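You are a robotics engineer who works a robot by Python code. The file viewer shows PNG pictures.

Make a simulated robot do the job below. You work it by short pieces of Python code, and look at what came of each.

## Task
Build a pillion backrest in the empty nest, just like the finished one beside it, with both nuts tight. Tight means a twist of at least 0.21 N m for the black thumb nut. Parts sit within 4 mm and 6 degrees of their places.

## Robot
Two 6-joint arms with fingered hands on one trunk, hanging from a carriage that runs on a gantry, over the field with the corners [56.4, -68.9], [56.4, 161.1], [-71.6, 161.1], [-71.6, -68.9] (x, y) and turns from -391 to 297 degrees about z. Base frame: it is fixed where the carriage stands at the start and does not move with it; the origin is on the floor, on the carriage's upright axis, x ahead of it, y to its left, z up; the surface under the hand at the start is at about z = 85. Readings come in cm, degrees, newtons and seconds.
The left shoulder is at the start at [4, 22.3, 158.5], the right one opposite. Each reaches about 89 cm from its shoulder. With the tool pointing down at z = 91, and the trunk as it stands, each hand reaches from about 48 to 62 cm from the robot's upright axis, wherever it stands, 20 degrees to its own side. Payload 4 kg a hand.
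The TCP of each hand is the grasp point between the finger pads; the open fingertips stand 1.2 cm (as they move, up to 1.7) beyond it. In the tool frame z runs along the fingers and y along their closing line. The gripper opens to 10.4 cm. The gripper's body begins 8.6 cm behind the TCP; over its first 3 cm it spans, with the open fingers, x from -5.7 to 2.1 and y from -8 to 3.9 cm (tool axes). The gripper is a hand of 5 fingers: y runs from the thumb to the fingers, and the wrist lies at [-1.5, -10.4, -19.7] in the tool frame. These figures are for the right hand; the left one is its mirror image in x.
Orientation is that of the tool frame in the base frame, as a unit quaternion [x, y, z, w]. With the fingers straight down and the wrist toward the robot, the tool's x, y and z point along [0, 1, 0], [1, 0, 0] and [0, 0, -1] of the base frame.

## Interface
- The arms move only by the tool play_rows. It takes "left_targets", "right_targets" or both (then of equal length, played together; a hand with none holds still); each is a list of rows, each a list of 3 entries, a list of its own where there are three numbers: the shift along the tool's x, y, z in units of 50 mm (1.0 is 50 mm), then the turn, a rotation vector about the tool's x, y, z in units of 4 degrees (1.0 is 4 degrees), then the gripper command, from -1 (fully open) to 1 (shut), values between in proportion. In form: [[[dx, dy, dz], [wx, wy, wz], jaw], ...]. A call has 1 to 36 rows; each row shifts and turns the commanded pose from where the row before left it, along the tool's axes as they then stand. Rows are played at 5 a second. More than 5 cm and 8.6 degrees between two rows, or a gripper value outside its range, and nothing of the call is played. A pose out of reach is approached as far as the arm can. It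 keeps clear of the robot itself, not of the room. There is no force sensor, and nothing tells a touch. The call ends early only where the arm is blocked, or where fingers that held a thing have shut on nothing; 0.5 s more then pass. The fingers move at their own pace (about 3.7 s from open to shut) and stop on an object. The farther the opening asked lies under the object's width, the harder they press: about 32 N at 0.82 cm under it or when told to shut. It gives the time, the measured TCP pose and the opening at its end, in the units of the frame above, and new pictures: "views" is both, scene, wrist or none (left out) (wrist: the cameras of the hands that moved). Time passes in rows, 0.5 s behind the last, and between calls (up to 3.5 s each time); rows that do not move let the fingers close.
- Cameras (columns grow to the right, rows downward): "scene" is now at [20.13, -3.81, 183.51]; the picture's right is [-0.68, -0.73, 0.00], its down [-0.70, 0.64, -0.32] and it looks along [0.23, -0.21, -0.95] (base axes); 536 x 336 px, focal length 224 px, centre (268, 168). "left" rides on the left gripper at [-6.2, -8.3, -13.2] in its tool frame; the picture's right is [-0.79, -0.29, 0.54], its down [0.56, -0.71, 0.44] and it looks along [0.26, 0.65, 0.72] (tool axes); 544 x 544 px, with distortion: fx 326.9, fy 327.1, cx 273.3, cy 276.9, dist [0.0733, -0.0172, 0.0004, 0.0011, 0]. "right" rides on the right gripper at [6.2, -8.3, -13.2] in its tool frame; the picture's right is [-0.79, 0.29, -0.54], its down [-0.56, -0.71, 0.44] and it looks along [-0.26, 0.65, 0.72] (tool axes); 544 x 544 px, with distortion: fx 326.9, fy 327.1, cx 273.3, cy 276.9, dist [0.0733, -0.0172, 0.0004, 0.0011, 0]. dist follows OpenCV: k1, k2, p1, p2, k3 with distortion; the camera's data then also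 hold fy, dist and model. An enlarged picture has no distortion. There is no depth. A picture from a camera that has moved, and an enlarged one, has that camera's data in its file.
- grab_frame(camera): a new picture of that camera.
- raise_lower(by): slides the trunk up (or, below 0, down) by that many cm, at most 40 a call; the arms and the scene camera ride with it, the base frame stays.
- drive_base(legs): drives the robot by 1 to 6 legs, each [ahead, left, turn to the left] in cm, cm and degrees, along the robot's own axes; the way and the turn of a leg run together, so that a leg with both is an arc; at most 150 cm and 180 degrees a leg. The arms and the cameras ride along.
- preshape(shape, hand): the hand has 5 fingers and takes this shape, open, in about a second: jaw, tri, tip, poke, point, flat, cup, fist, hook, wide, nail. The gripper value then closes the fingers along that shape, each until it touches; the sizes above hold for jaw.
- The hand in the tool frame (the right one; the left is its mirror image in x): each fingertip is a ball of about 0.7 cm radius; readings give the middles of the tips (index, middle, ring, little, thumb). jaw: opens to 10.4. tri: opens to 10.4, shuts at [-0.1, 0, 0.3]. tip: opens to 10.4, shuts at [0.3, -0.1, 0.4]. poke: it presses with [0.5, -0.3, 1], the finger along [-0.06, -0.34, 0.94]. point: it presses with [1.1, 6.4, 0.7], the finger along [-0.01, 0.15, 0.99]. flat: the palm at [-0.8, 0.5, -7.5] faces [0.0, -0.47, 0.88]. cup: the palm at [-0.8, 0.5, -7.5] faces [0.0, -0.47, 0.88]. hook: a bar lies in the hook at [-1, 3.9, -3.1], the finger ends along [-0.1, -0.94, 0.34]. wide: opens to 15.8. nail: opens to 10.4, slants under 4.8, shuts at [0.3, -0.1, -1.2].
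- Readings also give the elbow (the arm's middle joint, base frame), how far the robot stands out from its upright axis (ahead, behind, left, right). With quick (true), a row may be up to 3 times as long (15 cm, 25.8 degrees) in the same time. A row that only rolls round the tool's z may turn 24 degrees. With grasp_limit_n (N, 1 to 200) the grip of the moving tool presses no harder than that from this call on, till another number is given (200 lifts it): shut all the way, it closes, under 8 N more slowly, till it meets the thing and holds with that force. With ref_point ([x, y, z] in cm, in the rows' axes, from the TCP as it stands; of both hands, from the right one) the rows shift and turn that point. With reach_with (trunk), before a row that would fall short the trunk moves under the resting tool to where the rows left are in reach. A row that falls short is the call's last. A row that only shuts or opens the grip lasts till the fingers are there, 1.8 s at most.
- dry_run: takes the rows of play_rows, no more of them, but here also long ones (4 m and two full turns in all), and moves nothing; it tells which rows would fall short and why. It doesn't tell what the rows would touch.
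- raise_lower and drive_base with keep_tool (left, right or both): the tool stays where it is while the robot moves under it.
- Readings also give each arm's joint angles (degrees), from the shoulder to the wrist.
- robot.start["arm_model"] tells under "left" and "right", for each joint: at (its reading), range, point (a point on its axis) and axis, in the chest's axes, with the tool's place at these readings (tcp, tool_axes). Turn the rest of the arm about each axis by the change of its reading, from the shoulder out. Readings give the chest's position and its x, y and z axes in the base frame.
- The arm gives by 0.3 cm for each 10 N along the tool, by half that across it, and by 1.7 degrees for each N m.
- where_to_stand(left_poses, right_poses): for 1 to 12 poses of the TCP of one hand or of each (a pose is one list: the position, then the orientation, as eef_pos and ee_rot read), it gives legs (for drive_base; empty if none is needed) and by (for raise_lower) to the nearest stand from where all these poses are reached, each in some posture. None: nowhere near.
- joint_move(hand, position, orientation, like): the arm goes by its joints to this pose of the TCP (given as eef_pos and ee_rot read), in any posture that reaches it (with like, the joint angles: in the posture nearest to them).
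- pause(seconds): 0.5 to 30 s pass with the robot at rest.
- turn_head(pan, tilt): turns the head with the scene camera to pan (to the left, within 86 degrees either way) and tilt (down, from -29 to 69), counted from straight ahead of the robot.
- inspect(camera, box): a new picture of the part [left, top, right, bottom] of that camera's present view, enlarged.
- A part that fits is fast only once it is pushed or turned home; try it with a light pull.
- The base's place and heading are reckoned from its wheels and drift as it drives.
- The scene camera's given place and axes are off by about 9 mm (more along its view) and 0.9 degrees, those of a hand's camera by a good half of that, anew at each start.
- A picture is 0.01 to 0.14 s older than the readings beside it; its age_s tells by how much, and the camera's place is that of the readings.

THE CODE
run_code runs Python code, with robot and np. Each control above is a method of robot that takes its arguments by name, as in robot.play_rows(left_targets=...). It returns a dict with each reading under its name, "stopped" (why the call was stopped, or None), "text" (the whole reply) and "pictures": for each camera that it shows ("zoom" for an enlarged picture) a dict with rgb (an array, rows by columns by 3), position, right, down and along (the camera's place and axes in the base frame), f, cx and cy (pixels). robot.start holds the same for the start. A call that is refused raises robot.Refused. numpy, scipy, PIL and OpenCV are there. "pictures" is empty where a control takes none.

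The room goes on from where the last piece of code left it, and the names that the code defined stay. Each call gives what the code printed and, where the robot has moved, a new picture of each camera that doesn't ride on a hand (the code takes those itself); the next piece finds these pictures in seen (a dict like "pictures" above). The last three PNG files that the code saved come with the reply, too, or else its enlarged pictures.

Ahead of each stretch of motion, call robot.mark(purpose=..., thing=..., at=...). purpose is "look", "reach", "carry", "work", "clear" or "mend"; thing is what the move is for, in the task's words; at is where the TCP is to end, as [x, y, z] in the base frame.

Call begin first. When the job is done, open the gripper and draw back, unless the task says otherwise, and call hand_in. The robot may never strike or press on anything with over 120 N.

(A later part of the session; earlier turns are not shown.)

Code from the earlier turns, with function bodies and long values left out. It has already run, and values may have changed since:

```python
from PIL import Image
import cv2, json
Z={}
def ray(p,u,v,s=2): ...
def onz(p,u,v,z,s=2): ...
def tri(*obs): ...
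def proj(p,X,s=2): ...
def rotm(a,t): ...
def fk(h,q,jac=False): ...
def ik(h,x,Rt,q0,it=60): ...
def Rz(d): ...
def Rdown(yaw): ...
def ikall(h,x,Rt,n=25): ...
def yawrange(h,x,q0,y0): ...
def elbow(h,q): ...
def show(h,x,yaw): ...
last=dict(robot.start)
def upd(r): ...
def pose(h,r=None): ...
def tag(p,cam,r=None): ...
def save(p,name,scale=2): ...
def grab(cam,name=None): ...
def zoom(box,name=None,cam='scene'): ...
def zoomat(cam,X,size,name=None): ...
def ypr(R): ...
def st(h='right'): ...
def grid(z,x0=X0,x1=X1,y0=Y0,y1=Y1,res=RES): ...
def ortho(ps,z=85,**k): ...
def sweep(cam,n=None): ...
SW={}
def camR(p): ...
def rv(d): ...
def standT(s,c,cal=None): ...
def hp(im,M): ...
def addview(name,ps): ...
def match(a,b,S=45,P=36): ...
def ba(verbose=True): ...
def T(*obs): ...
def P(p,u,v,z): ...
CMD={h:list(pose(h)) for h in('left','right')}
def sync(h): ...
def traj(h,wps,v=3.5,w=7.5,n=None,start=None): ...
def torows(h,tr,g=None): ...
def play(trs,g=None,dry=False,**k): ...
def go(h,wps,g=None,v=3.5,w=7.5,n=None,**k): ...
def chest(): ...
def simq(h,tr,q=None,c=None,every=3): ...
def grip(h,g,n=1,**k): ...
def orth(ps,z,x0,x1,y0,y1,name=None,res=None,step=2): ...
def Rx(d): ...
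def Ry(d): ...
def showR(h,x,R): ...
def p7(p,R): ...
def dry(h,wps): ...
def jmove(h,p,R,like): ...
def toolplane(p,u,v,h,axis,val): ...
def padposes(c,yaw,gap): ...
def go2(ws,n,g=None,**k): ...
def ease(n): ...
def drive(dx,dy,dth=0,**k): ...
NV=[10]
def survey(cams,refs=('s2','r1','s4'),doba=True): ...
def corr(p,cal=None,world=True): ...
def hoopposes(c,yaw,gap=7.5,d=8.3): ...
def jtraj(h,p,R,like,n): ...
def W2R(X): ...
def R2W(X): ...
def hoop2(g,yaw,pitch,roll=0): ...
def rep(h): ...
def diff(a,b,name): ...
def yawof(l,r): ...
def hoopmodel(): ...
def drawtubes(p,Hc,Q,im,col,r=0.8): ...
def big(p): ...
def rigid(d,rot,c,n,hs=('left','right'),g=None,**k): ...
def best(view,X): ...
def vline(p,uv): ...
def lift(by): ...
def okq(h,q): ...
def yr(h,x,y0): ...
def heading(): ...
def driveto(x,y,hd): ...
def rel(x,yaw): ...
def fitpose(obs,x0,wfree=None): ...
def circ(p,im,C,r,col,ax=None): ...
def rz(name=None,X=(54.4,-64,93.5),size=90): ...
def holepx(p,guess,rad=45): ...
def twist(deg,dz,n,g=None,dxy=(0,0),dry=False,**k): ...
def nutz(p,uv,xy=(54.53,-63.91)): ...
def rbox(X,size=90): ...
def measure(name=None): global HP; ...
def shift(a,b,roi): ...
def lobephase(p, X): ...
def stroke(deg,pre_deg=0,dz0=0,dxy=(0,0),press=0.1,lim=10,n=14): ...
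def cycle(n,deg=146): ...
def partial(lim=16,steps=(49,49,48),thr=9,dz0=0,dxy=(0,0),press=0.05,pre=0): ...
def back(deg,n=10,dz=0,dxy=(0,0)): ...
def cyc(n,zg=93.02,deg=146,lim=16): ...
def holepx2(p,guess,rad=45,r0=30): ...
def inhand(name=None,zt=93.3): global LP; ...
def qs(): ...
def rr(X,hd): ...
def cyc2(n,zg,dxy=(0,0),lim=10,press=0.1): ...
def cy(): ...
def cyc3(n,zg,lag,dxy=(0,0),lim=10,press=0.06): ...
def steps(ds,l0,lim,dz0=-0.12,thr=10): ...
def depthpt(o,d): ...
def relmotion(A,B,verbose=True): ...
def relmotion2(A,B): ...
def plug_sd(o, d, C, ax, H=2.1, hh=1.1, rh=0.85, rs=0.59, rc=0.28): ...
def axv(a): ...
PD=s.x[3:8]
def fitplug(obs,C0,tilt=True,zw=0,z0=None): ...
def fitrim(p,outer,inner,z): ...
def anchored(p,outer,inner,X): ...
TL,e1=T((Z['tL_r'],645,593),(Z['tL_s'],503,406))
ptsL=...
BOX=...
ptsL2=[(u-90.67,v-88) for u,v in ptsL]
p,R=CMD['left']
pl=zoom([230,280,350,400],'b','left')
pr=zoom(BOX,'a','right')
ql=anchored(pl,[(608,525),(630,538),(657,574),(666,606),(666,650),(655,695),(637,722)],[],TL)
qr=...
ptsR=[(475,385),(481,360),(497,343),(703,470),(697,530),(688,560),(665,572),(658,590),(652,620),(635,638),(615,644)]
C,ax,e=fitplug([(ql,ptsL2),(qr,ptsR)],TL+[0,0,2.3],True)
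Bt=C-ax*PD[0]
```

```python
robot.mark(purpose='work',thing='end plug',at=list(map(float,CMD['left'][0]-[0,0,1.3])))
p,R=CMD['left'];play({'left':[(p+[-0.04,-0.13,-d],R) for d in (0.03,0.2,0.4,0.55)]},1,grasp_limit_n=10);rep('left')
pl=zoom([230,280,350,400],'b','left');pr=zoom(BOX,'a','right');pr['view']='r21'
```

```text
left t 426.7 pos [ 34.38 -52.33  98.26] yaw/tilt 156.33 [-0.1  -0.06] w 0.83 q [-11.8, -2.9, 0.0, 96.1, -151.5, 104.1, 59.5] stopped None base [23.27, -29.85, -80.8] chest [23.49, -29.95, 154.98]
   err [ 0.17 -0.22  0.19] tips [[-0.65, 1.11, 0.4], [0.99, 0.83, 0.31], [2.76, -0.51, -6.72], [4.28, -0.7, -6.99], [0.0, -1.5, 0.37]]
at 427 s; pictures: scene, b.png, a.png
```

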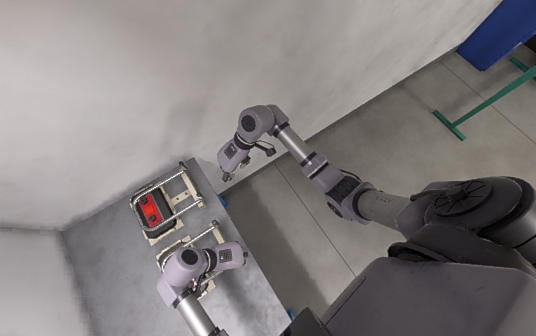

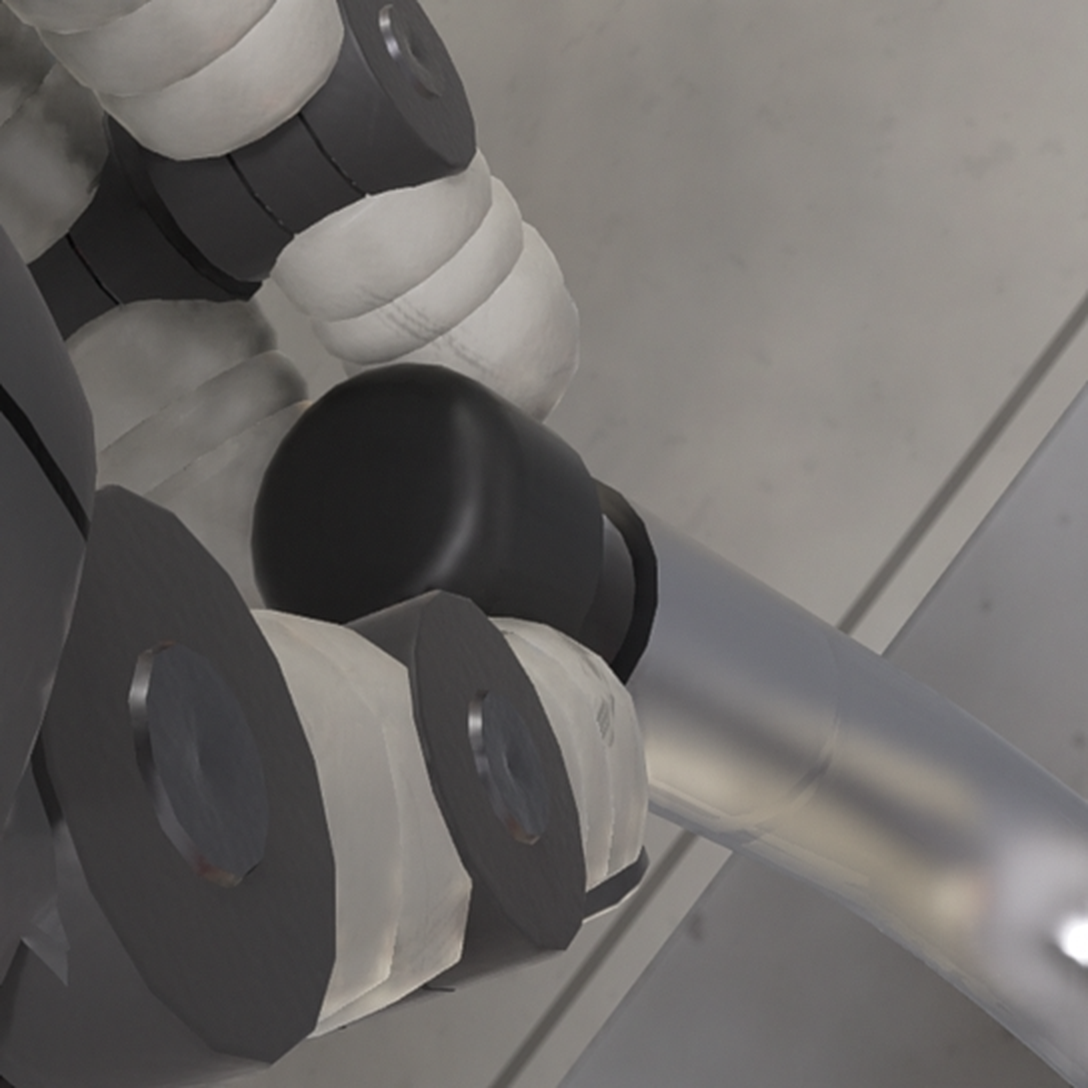

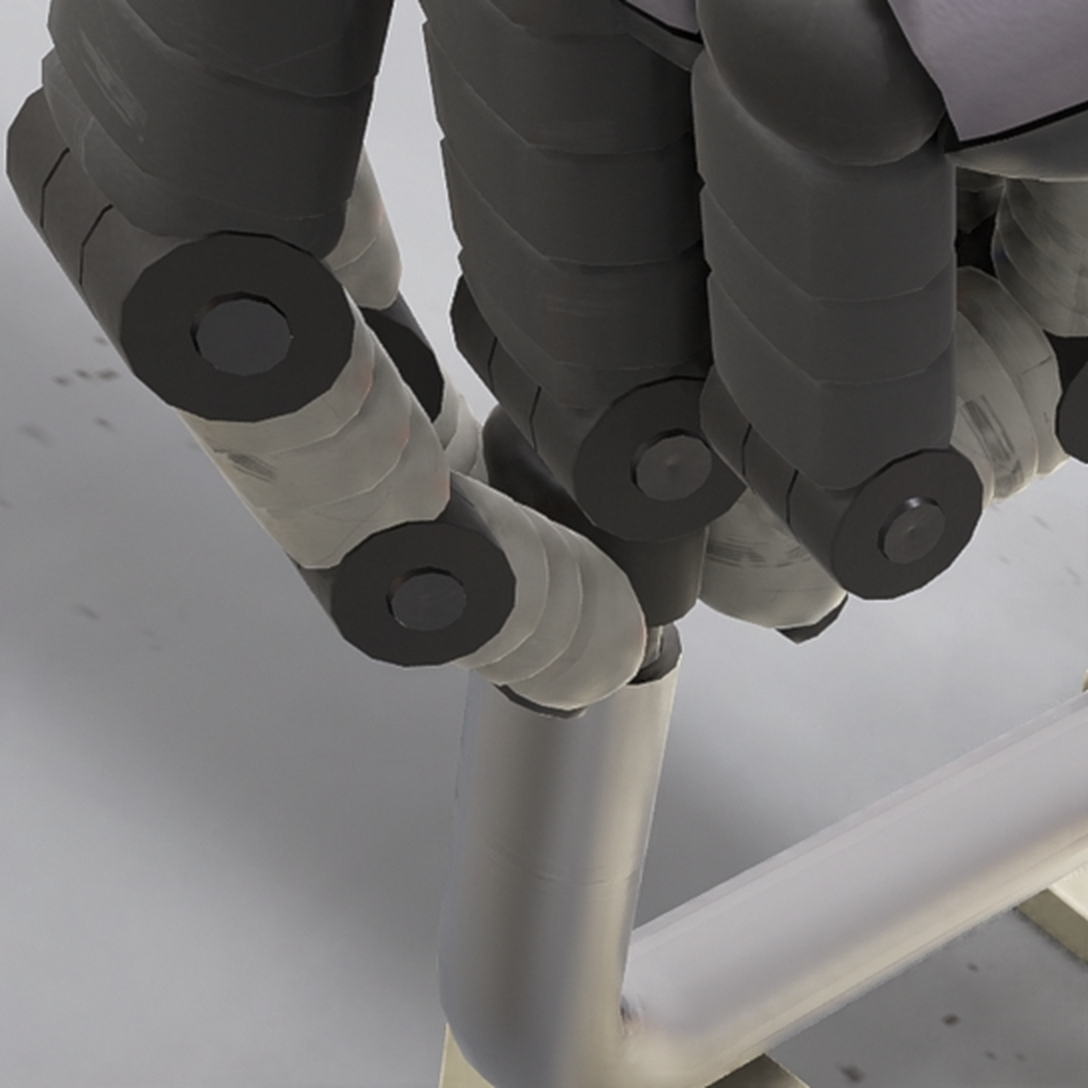

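```python
p,R=CMD['left'];play({'left':[(p+[0.06*min(1,2*d),-0.06*min(1,2*d),-d],R) for d in (0.25,0.5,0.75,1.0)]},1,grasp_limit_n=15);rep('left')
if last['left_eef_pos'][2]<97.55 and last['left_width']>0.7:
    p,R=CMD['left'];play({'left':[(p+[0,0,-d],R) for d in (0.2,0.4,0.52)]},1,grasp_limit_n=18);rep('left')
pl=zoom([230,280,350,400],'b','left');pr=zoom(BOX,'a','right');pr['view']='r21';Z['r74']=pr;Z['l74']=pl
```

```text
left t 427.8 pos [ 34.53 -52.33  97.41] yaw/tilt 156.33 [0.03 0.16] w 0.83 q [-11.5, -2.7, 0.0, 94.3, -151.3, 103.0, 58.8] stopped None base [23.27, -29.85, -80.8] chest [23.49, -29.94, 154.98]
   err [ 0.26 -0.16  0.34] tips [[-0.66, 1.0, 0.4], [1.03, 0.74, 0.36], [2.76, -0.51, -6.72], [4.28, -0.7, -6.99], [0.04, -1.38, 0.18]]
left t 428.6 pos [ 34.44 -52.31  97.26] yaw/tilt 156.43 [-0.16  0.03] w 0.86 q [-11.5, -2.8, 0.0, 94.0, -151.4, 102.6, 58.6] stopped None base [23.27, -29.85, -80.8] chest [23.52, -29.95, 155.0]
   err [ 0.17 -0.14  0.71] tips [[-0.66, 1.0, 0.4], [0.97, 0.61, 0.13], [2.76, -0.51, -6.72], [4.28, -0.7, -6.99], [0.04, -1.38, 0.18]]
at 429 s; pictures: scene, b.png, a.png
```

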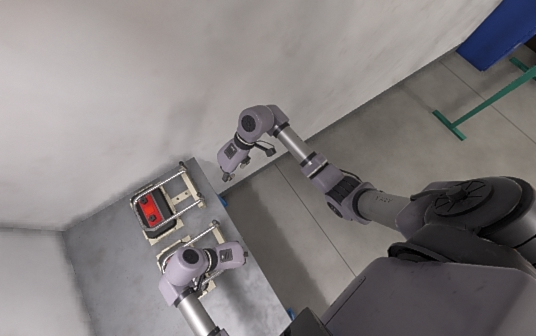

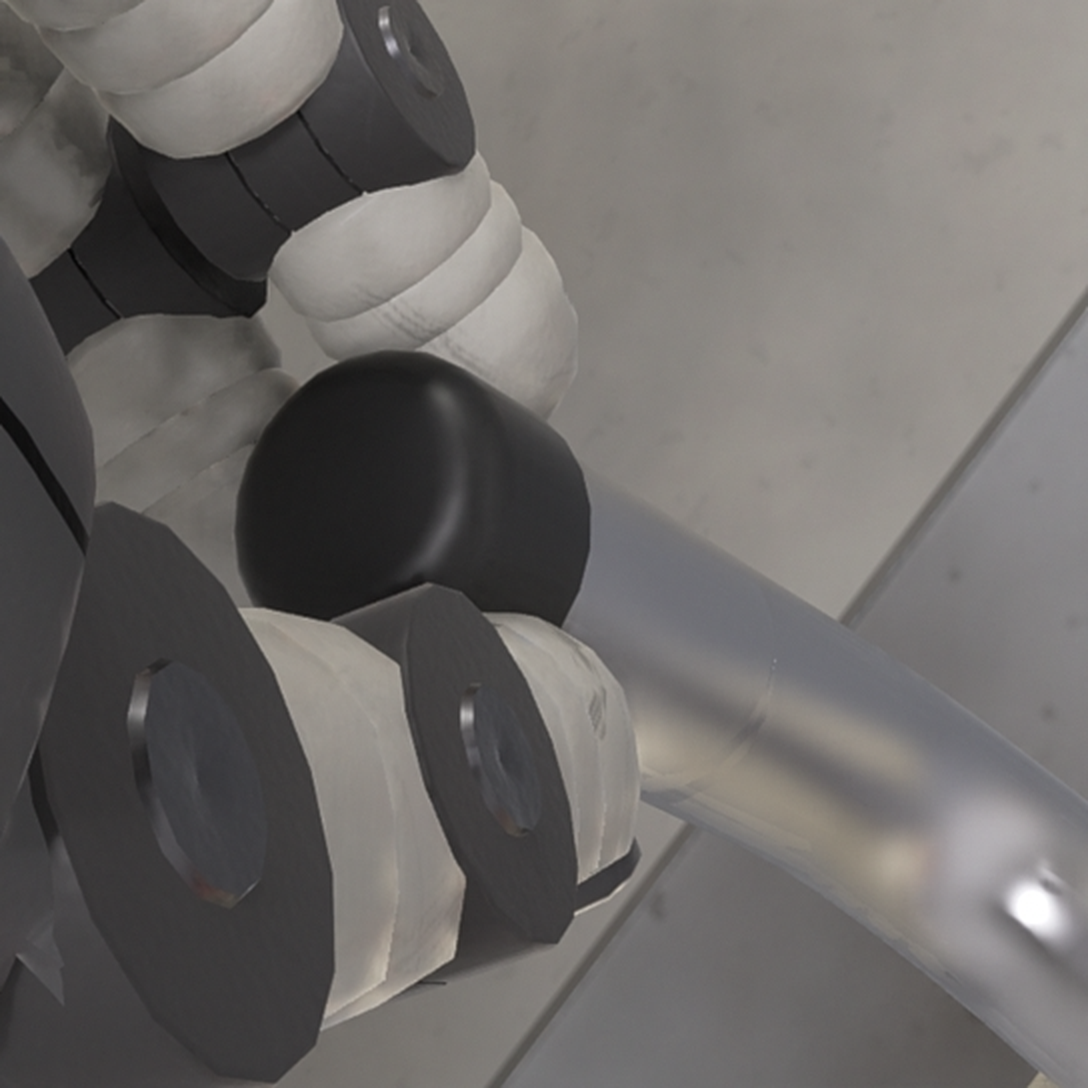

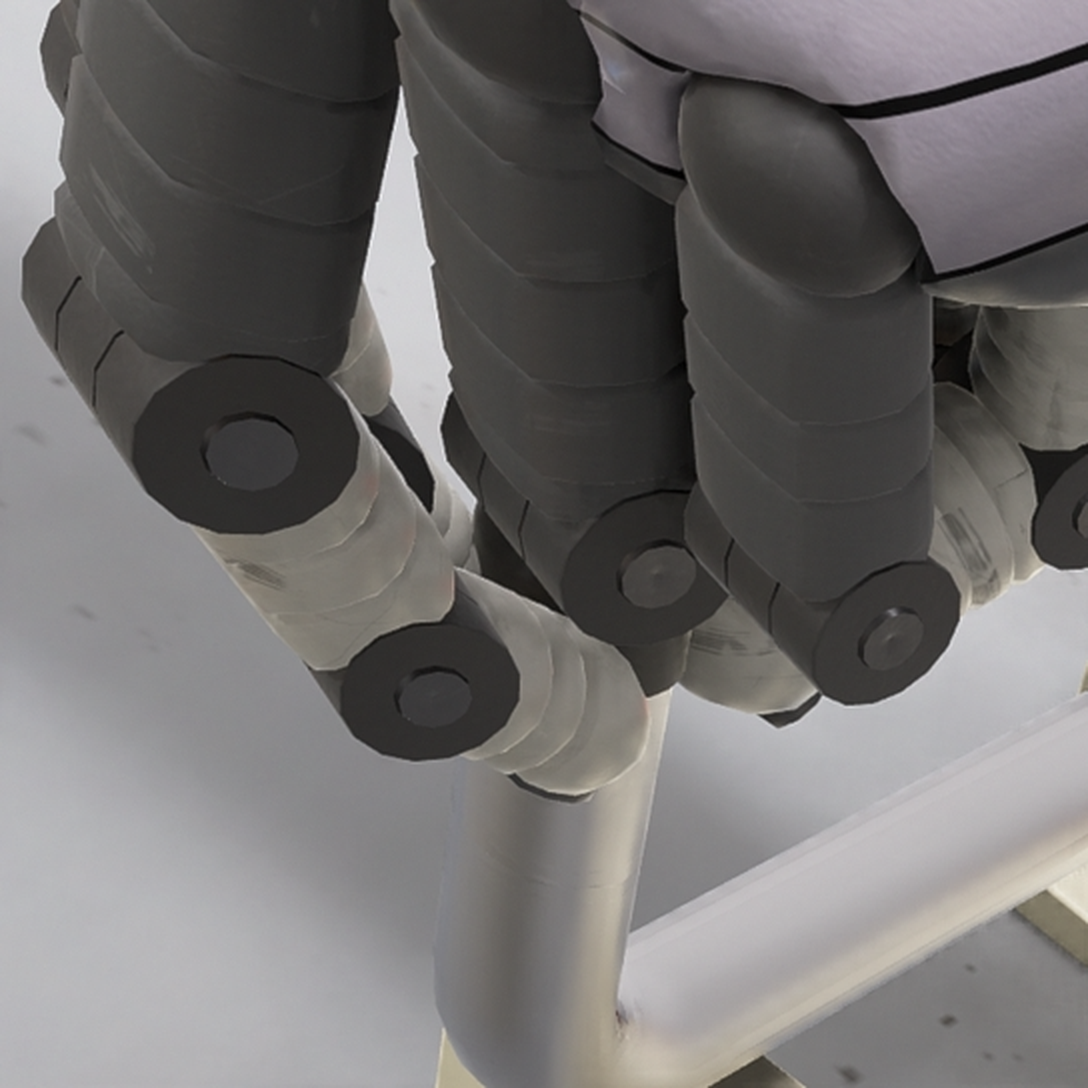

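```python
p,R=CMD['left'];play({'left':[(p+[0.02*t,-0.08*t,d],R) for d,t in ((0.35,0.2),(0.7,0.5),(1.0,0.8),(1.25,1),(1.42,1))]},1,grasp_limit_n=6);rep('left')
pl=zoom([230,280,350,400],'b','left');pr=zoom(BOX,'a','right');pr['view']='r21'
print('bend',shift(Z['r74'],pr,(560,900,760,1060)))
```

```text
left t 429.9 pos [ 34.58 -52.36  97.85] yaw/tilt 156.59 [-0.1  -0.06] w 0.85 q [-11.7, -2.7, 0.0, 95.4, -151.3, 103.7, 59.3] stopped None base [23.27, -29.85, -80.8] chest [23.48, -29.94, 154.97]
   err [ 0.29 -0.11 -0.12] tips [[-0.68, 1.04, 0.44], [0.97, 0.67, 0.27], [2.76, -0.51, -6.72], [4.28, -0.7, -6.99], [0.15, -1.6, 0.33]]
bend [  8 -20]
at 430 s; pictures: scene, b.png, a.png
```

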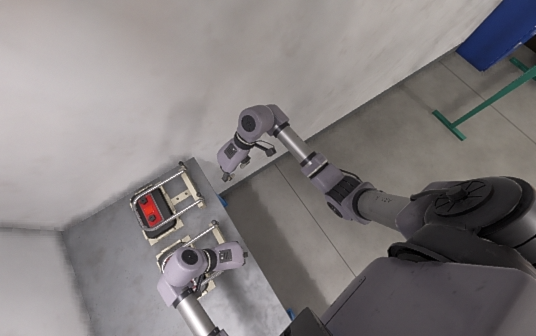

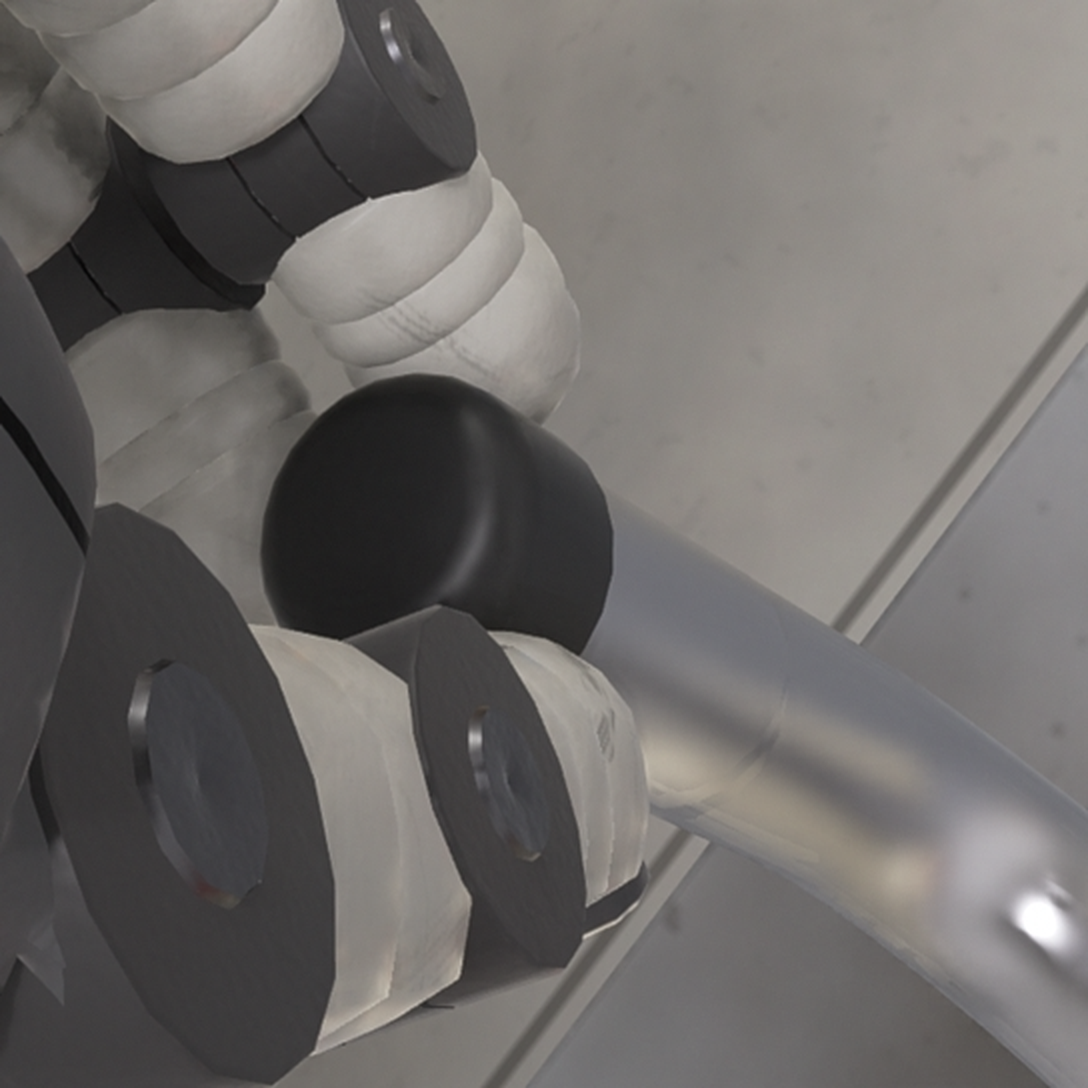

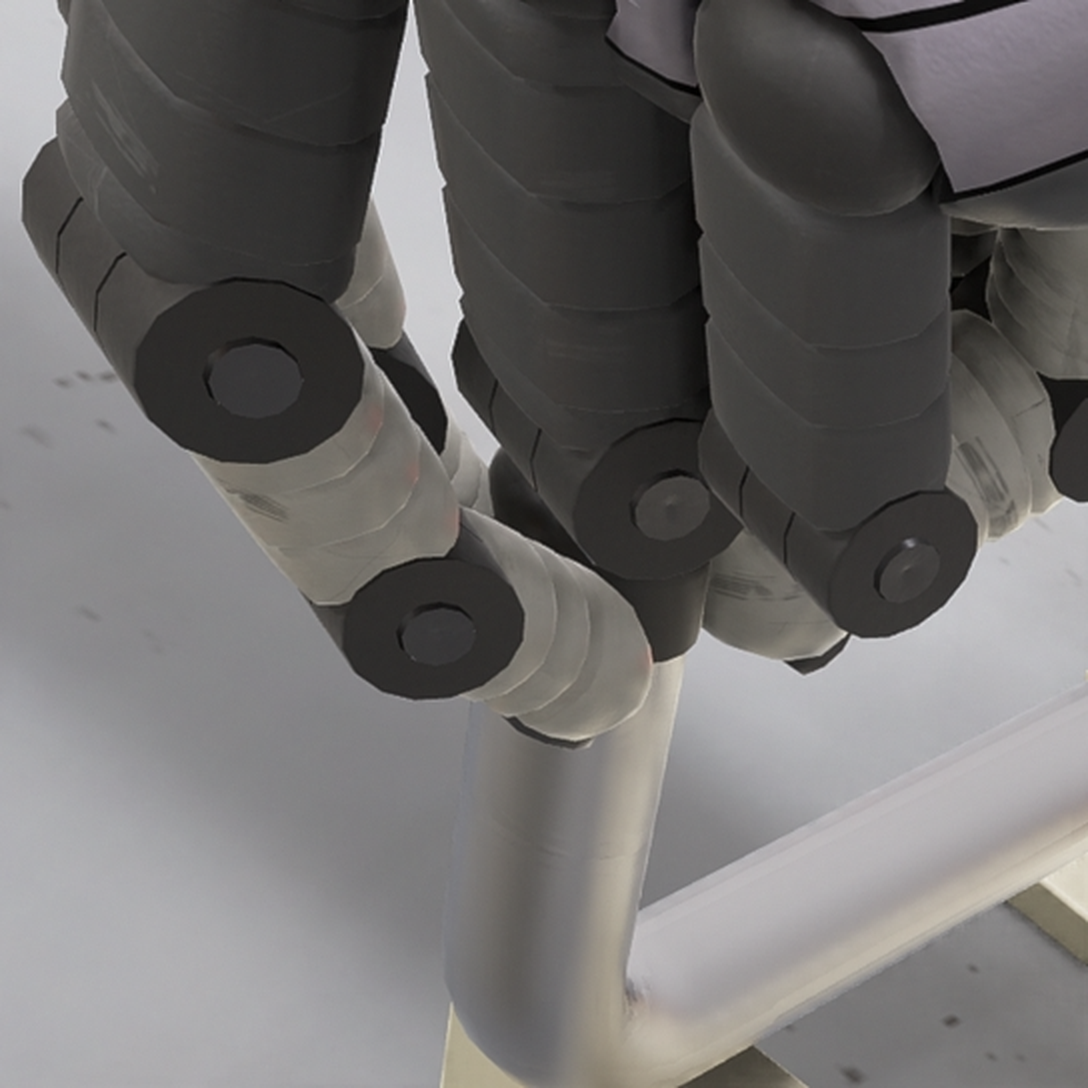

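```python
robot.mark(purpose='clear',thing='end plug',at=[34.4,-52.3,101.0])
p,R=CMD['left'];p1=p+[0,0,-0.42]
play({'left':[(p+[0,0,-0.25],R),(p1,R),(p1,R)]+[(p1+[0,0,d],R) for d in (0.6,1.8,2.9,3.4)]},[1,1]+[0.24]*5);rep('left')
pr=zoomat('right',[54.6,-60,92],110,'a');pr['view']='r21';Z['r80']=pr
grab('right','b');zoomat('scene',[46,-72,92],150,'c');
```

```text
left t 432.9 pos [ 34.47 -52.26 100.86] yaw/tilt 156.43 [-0.1  -0.06] w 4.04 q [-12.1, -3.1, 0.0, 101.3, -151.0, 108.5, 61.9] stopped None base [23.27, -29.85, -80.8] chest [23.47, -29.94, 154.98]
   err [ 0.18 -0.01 -0.09] tips [[-0.83, 2.69, 0.4], [0.98, 2.7, 0.33], [2.57, -0.66, -5.53], [4.19, -0.89, -6.24], [-0.02, -2.77, 0.29]]
at 433 s; pictures: scene, a.png, b.png, c.png
```

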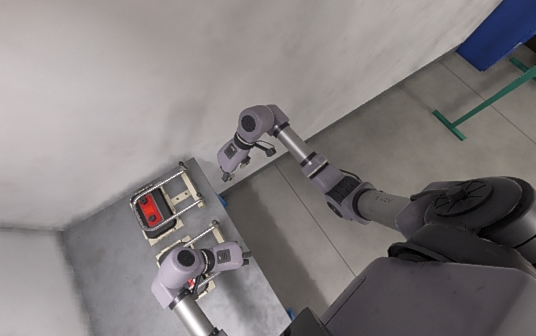

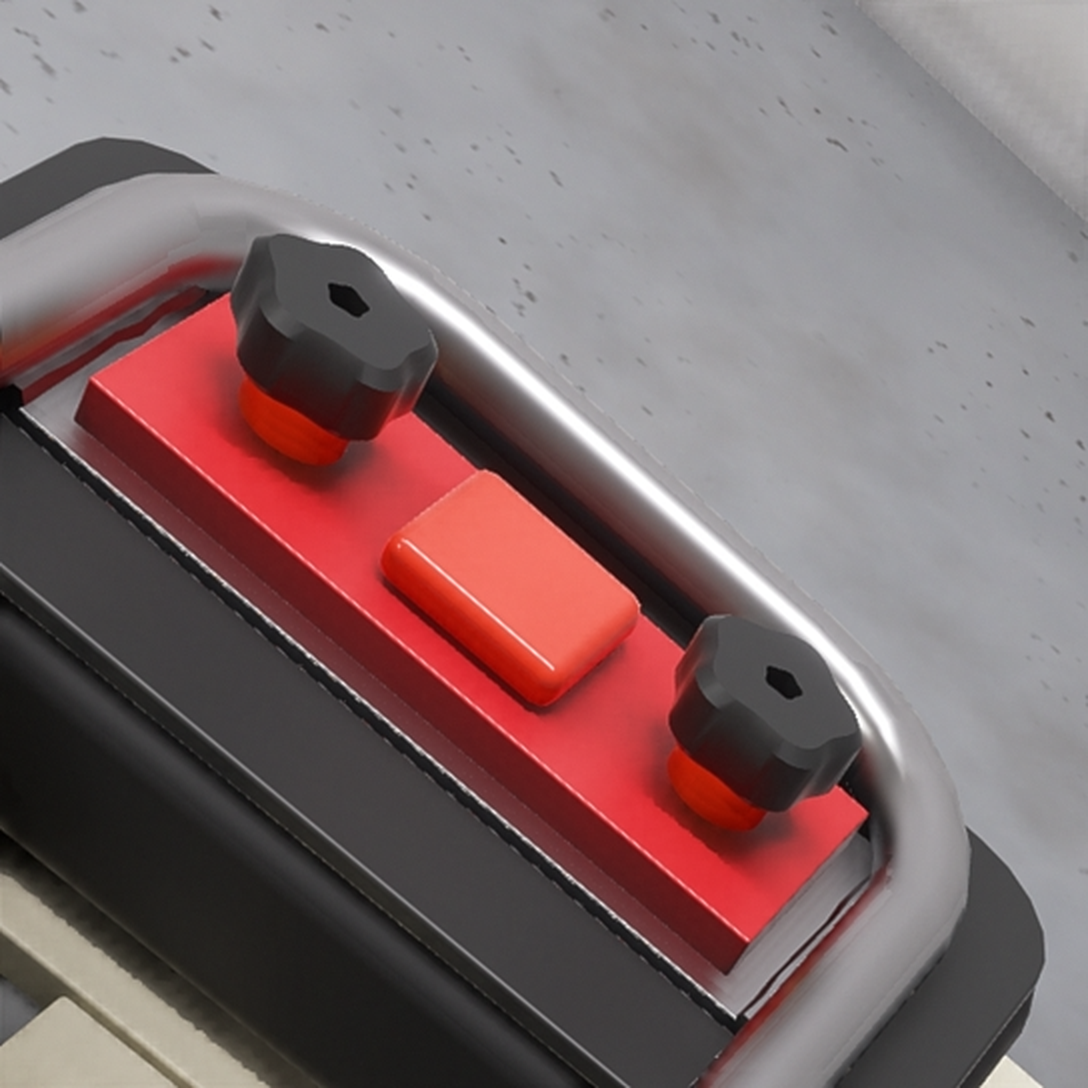

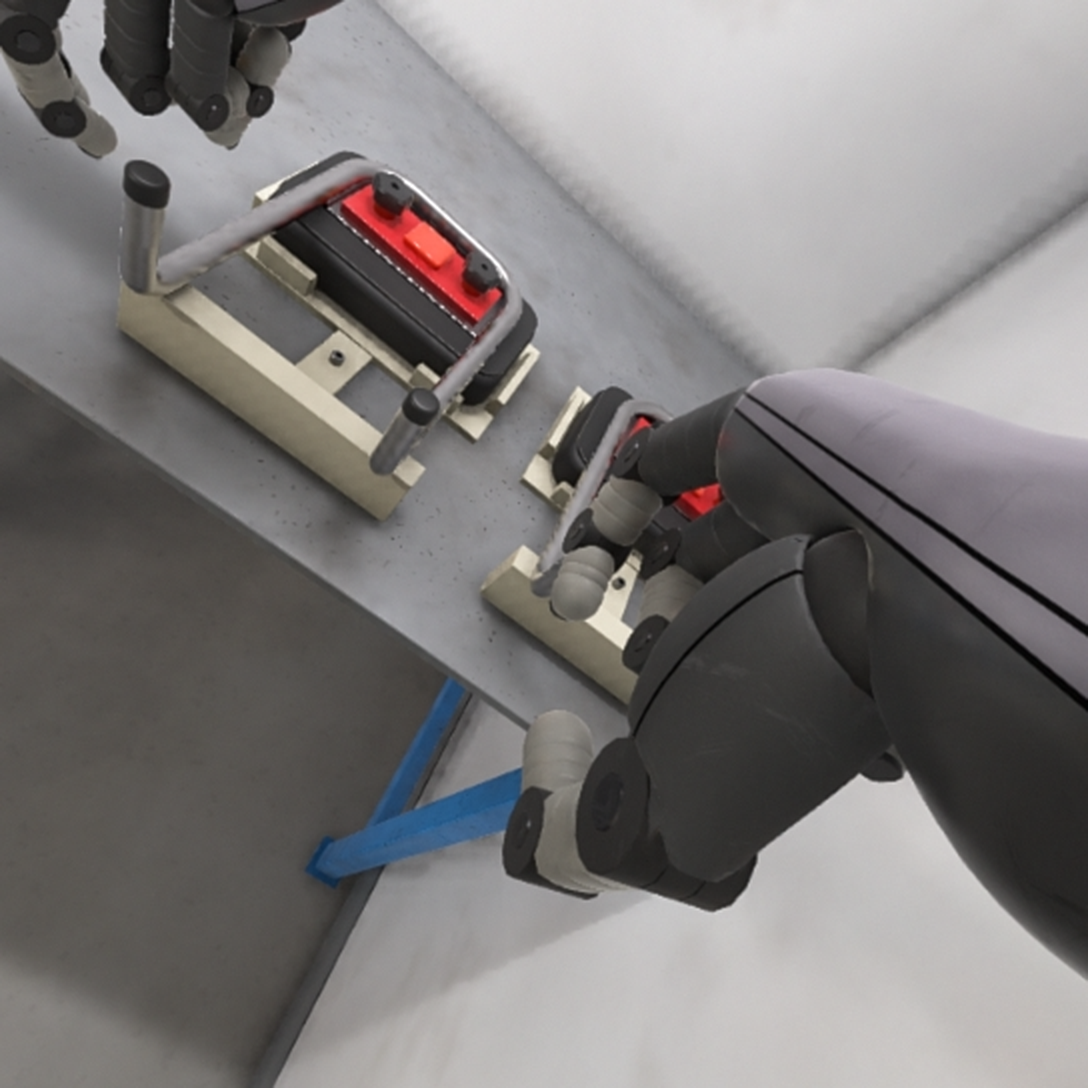

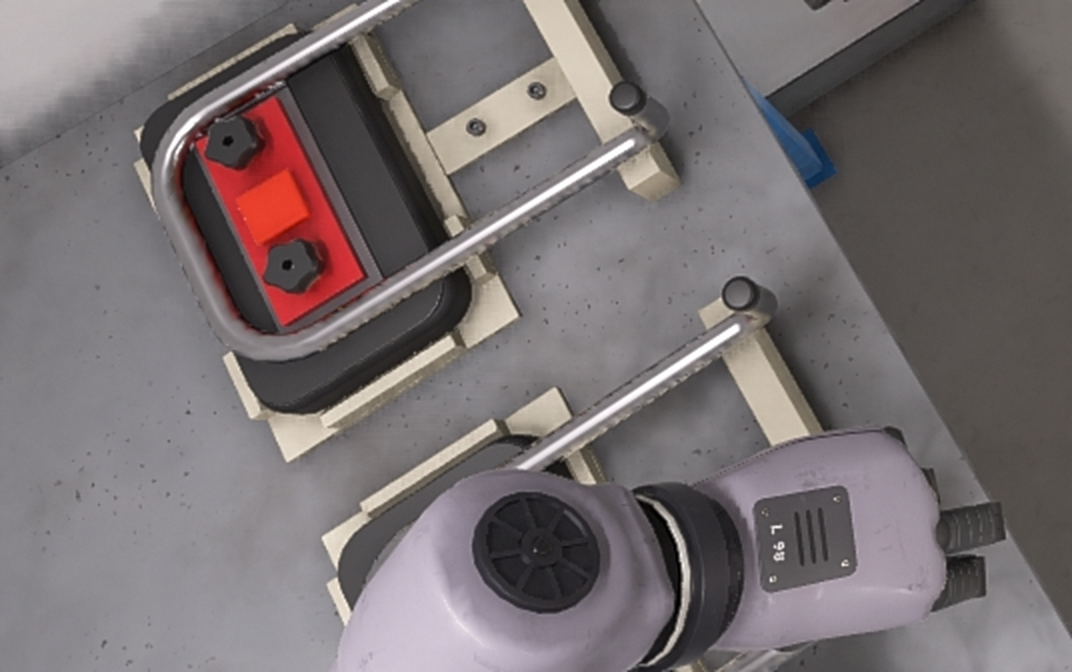

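```python
for n_,X,f in (('N2',[54.65,-55.8,92.4],'a'),('N1',[54.6,-63.8,92.4],'b')):
    p=zoomat('right',X,50,None);p['view']='r21';Z['fin'+n_]=p
    u,v=proj(corr(p),[X[0],X[1],93.0])[0];h=holepx(p,(u,v),70);Xh_=P(p,*h,93.0);print(n_,Xh_,lobephase(p,Xh_))
    orth(p,93.0,Xh_[0]-2.5,Xh_[0]+2.5,Xh_[1]-2.5,Xh_[1]+2.5,f,res=0.007,step=1)
```

```text
N2 [ 54.33 -55.85  93.  ] 19.450543754500902
N1 [ 54.39 -63.81  93.  ] 4.269949125921418
at 433 s; pictures: a.png, b.png
```

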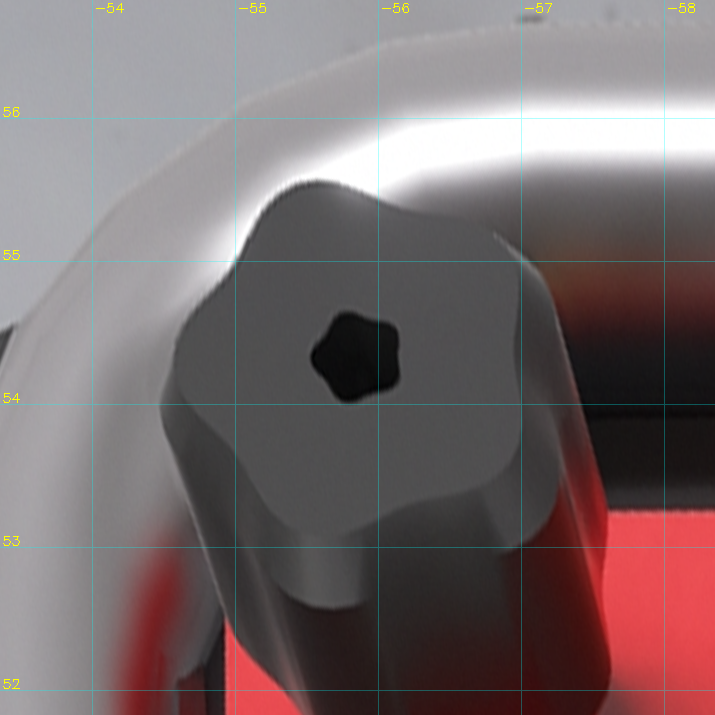

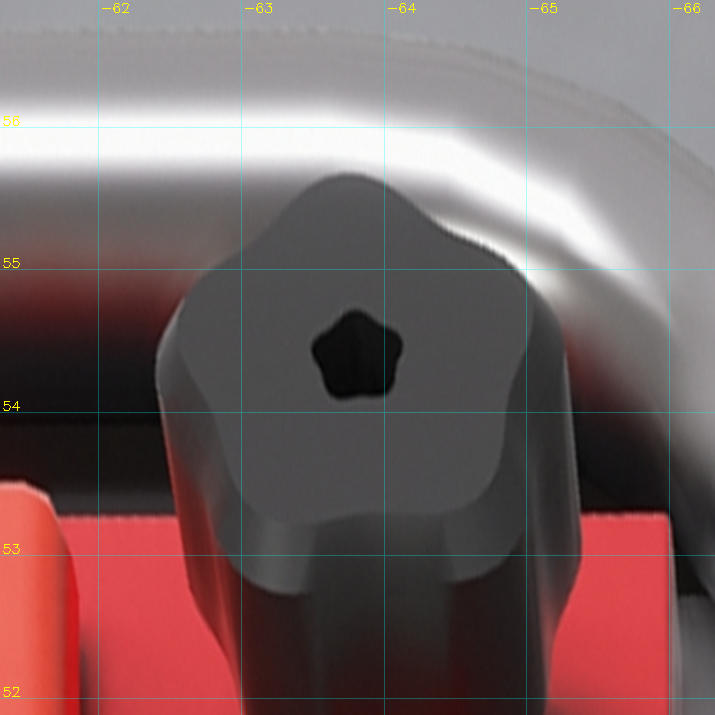

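```python
robot.mark(purpose='clear',thing='pillion backrest',at=[44,-39,106])
tr=traj('left',[([44,-39,106],Rdown(-195))],v=3.0)
trs={'left':tr,'right':[tuple(CMD['right'])]*len(tr)}
r=play(trs,-1,dry=True)
if 'every row is in reach' in r['text']:
    play(trs,-1);rep('left');rep('right')
    survey(['scene','right'],refs=('s2','s14','s17'));n_='s'+str(NV[0]-1)
    orth(SW[n_],90.8,28,66,-100,-45,'o1',res=0.05,step=5)
    for z,x0,x1,y0,y1,nm in ((85.8,39.5,47,-63,-57,'nest'),(90.8,51,58,-66,-53.5,'plate'),(89.8,48.5,51,-70.5,-49.5,'pad'),(97.7,33.3,35.9,-53.6,-51,'plugL'),(97.7,33.3,35.9,-68.6,-66,'plugR')):
        ps=[corr(p) for p in SW[n_]]
        a,_=ortho(ps,z,x0=x0,x1=x1,y0=y0,y1=y1,res=0.02);b,_=ortho(ps,z,x0=x0-1,x1=x1+1,y0=y0-28,y1=y1-26,res=0.02)
        c=cv2.matchTemplate(b,a,cv2.TM_CCOEFF_NORMED);_,mx,_,(u,v)=cv2.minMaxLoc(c);print(nm,'mine - finished: dx',round((v-50)*0.02,2),'dy',round(27+(u-50)*0.02,2),round(mx,2))
    Z['eL']=zoomat('right',[34.6,-52.3,97],80,'a');Z['eR']=zoomat('right',[34.6,-67.3,97],70,'b')
```

```text
every row is in reach
left fingertips at the last pose, as now bent (base frame): [[41.7, -37.7, 105.6], [41.3, -39.4, 105.7], [44.1, -41.8, 111.5], [43.9, -43.4, 112.2], [46.8, -39.8, 105.7]]
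right fingertips at the last pose, as now bent (base frame): [[20.4, -74.5, 109.3], [18.2, -76.5, 112.9], [18.0, -78.1, 113.8], [17.9, -79.7, 114.4], [16.4, -75.6, 109.5]]
left t 435.1 pos [ 44.08 -39.04 106.05] yaw/tilt 165.46 [-0.09 -0.07] w 9.79 q [-35.2, 29.8, 0.0, 120.8, -119.3, 89.2, 78.5] stopped None base [23.27, -29.85, -80.8] chest [23.45, -29.94, 154.98]
   err [ 0.08 -0.04  0.05] tips [[-1.12, 5.84, 0.25], [0.98, 5.91, 0.41], [2.57, -0.66, -5.53], [4.19, -0.89, -6.24], [0.03, -6.0, 0.1]]
right t 435.1 pos [ 18.36 -75.39 108.11] yaw/tilt 3.65 [0.24 0.25] w 9.39 q [12.6, 7.7, 0.0, 86.4, -135.7, 94.4, 99.4] stopped None base [23.27, -29.85, -80.8] chest [23.45, -29.94, 154.98]
   err [-0.16 -0.25  0.12] tips [[1.04, 5.83, 0.19], [-1.01, -0.51, -4.73], [-2.64, -0.72, -5.6], [-4.21, -0.92, -6.16], [0.01, -5.92, 0.13]]
s22 [422, 455, 447]
r22 [410, 371, 241, 291]
rms 0.01 zt 84.97 0.03
scene [ 0.73  0.63  0.11  0.73 -0.47  0.01] sd [0.03 0.03 0.07 0.02 0.02 0.03]
left [-0.14  0.32  0.05 -0.44  0.51  0.12] sd [0.02 0.02 0.03 0.03 0.02 0.03]
right [-0.28 -0.09 -0.7  -0.04  0.39 -0.06] sd [0.03 0.02 0.04 0.03 0.02 0.03]
stand 8 [-0.06  0.05  0.05] [0.06 0.06 0.06]
stand 9 [-0.02  0.08 -0.04] [0.06 0.06 0.07]
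stand 10 [-0.04  0.08  0.01] [0.05 0.05 0.05]
view s21 [ 0.03 -0.04  0.02  0.02  0.01  0.02]
view r21 [-0.04  0.05  0.07 -0.06  0.08 -0.02]
view s22 [ 0.02 -0.04  0.02  0.01  0.01  0.02]
view r22 [ 0.08 -0.1   0.03 -0.08  0.03  0.05]
nest mine - finished: dx -0.12 dy 26.86 0.85
plate mine - finished: dx -0.04 dy 27.42 0.73
pad mine - finished: dx 0.2 dy 27.4 0.67
plugL mine - finished: dx -0.04 dy 27.04 0.8
plugR mine - finished: dx -0.06 dy 27.02 0.75
at 449 s; pictures: scene, o1.png, a.png, b.png
```

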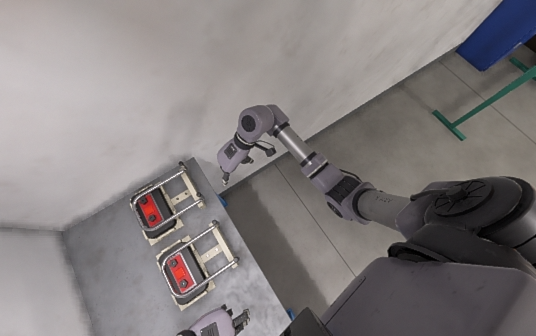

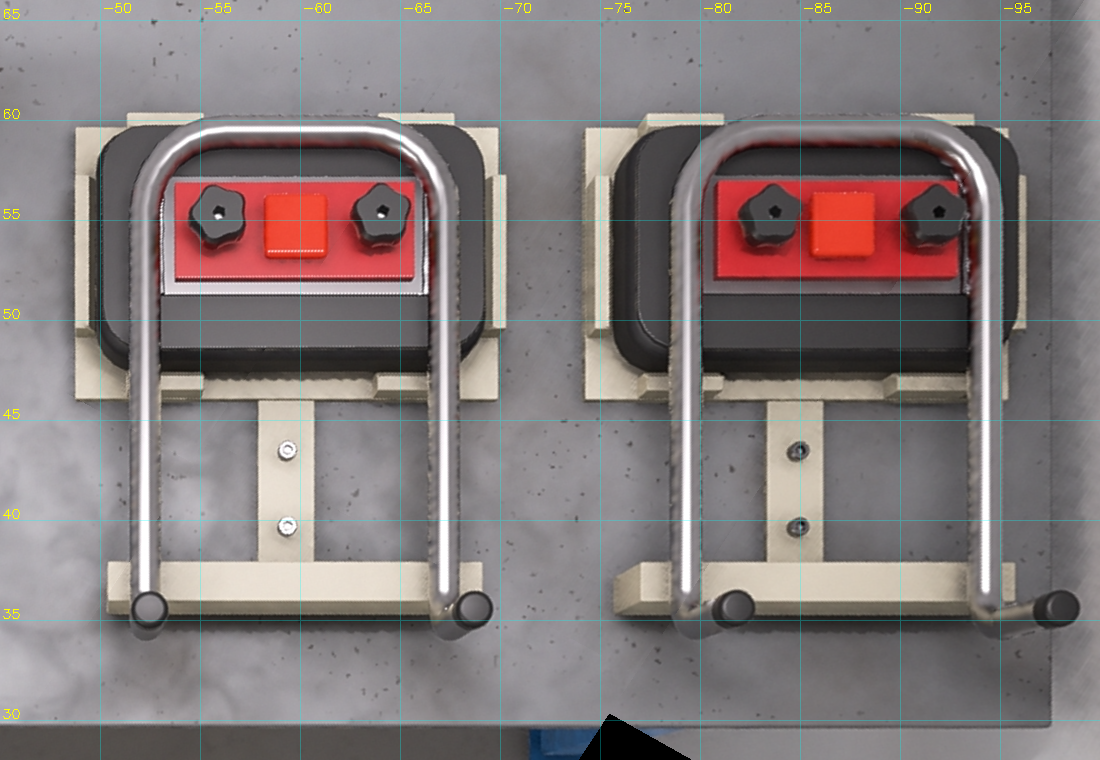

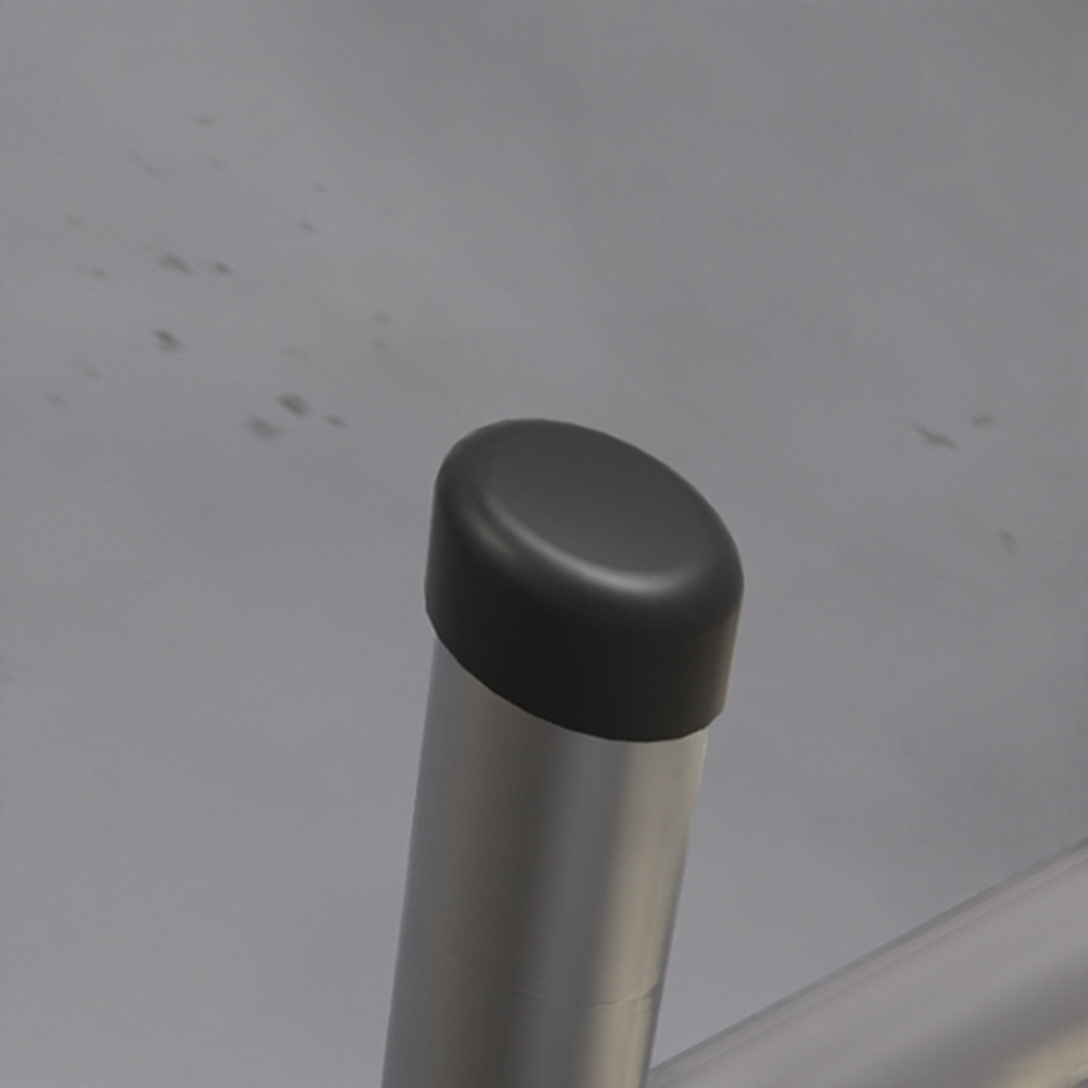

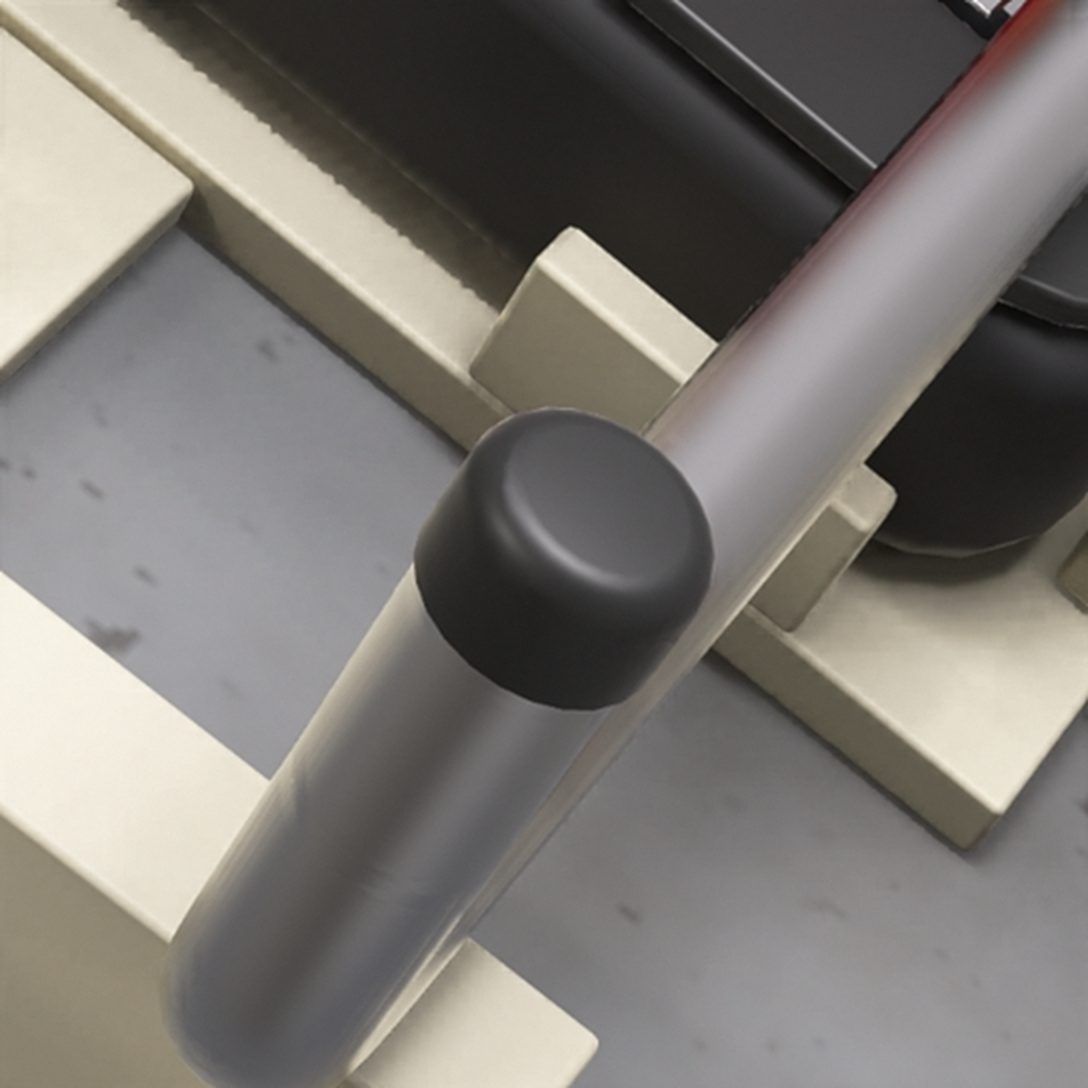

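```python
ims=[]
for yc in (-59.9,-86.9):
    a=orth(SW['s22'],90.82,51,58,yc-11.5,yc+11.5,None,res=0.02,step=100);b=orth(SW['s22'],85.6,45,49,yc-11.5,yc+11.5,None,res=0.02,step=100)
    for im,ys in ((a,(-6,0,6)),(b,(-11.1,-1.5,0,1.5,11.1))):
        for y in ys: cv2.line(im,(int(round((11.5-y)/0.02)),0),(int(round((11.5-y)/0.02)),im.shape[0]),(0,255,255),1)
    for x in (52.05,57.05): cv2.line(a,(0,int(round((58-x)/0.02))),(a.shape[1],int(round((58-x)/0.02))),(0,255,255),1)
    ims+=[a[:,:1148],b[:,:1148]]
Image.fromarray(np.vstack(ims)).save('o2.png')
```

```text
at 449 s; pictures: o2.png
```

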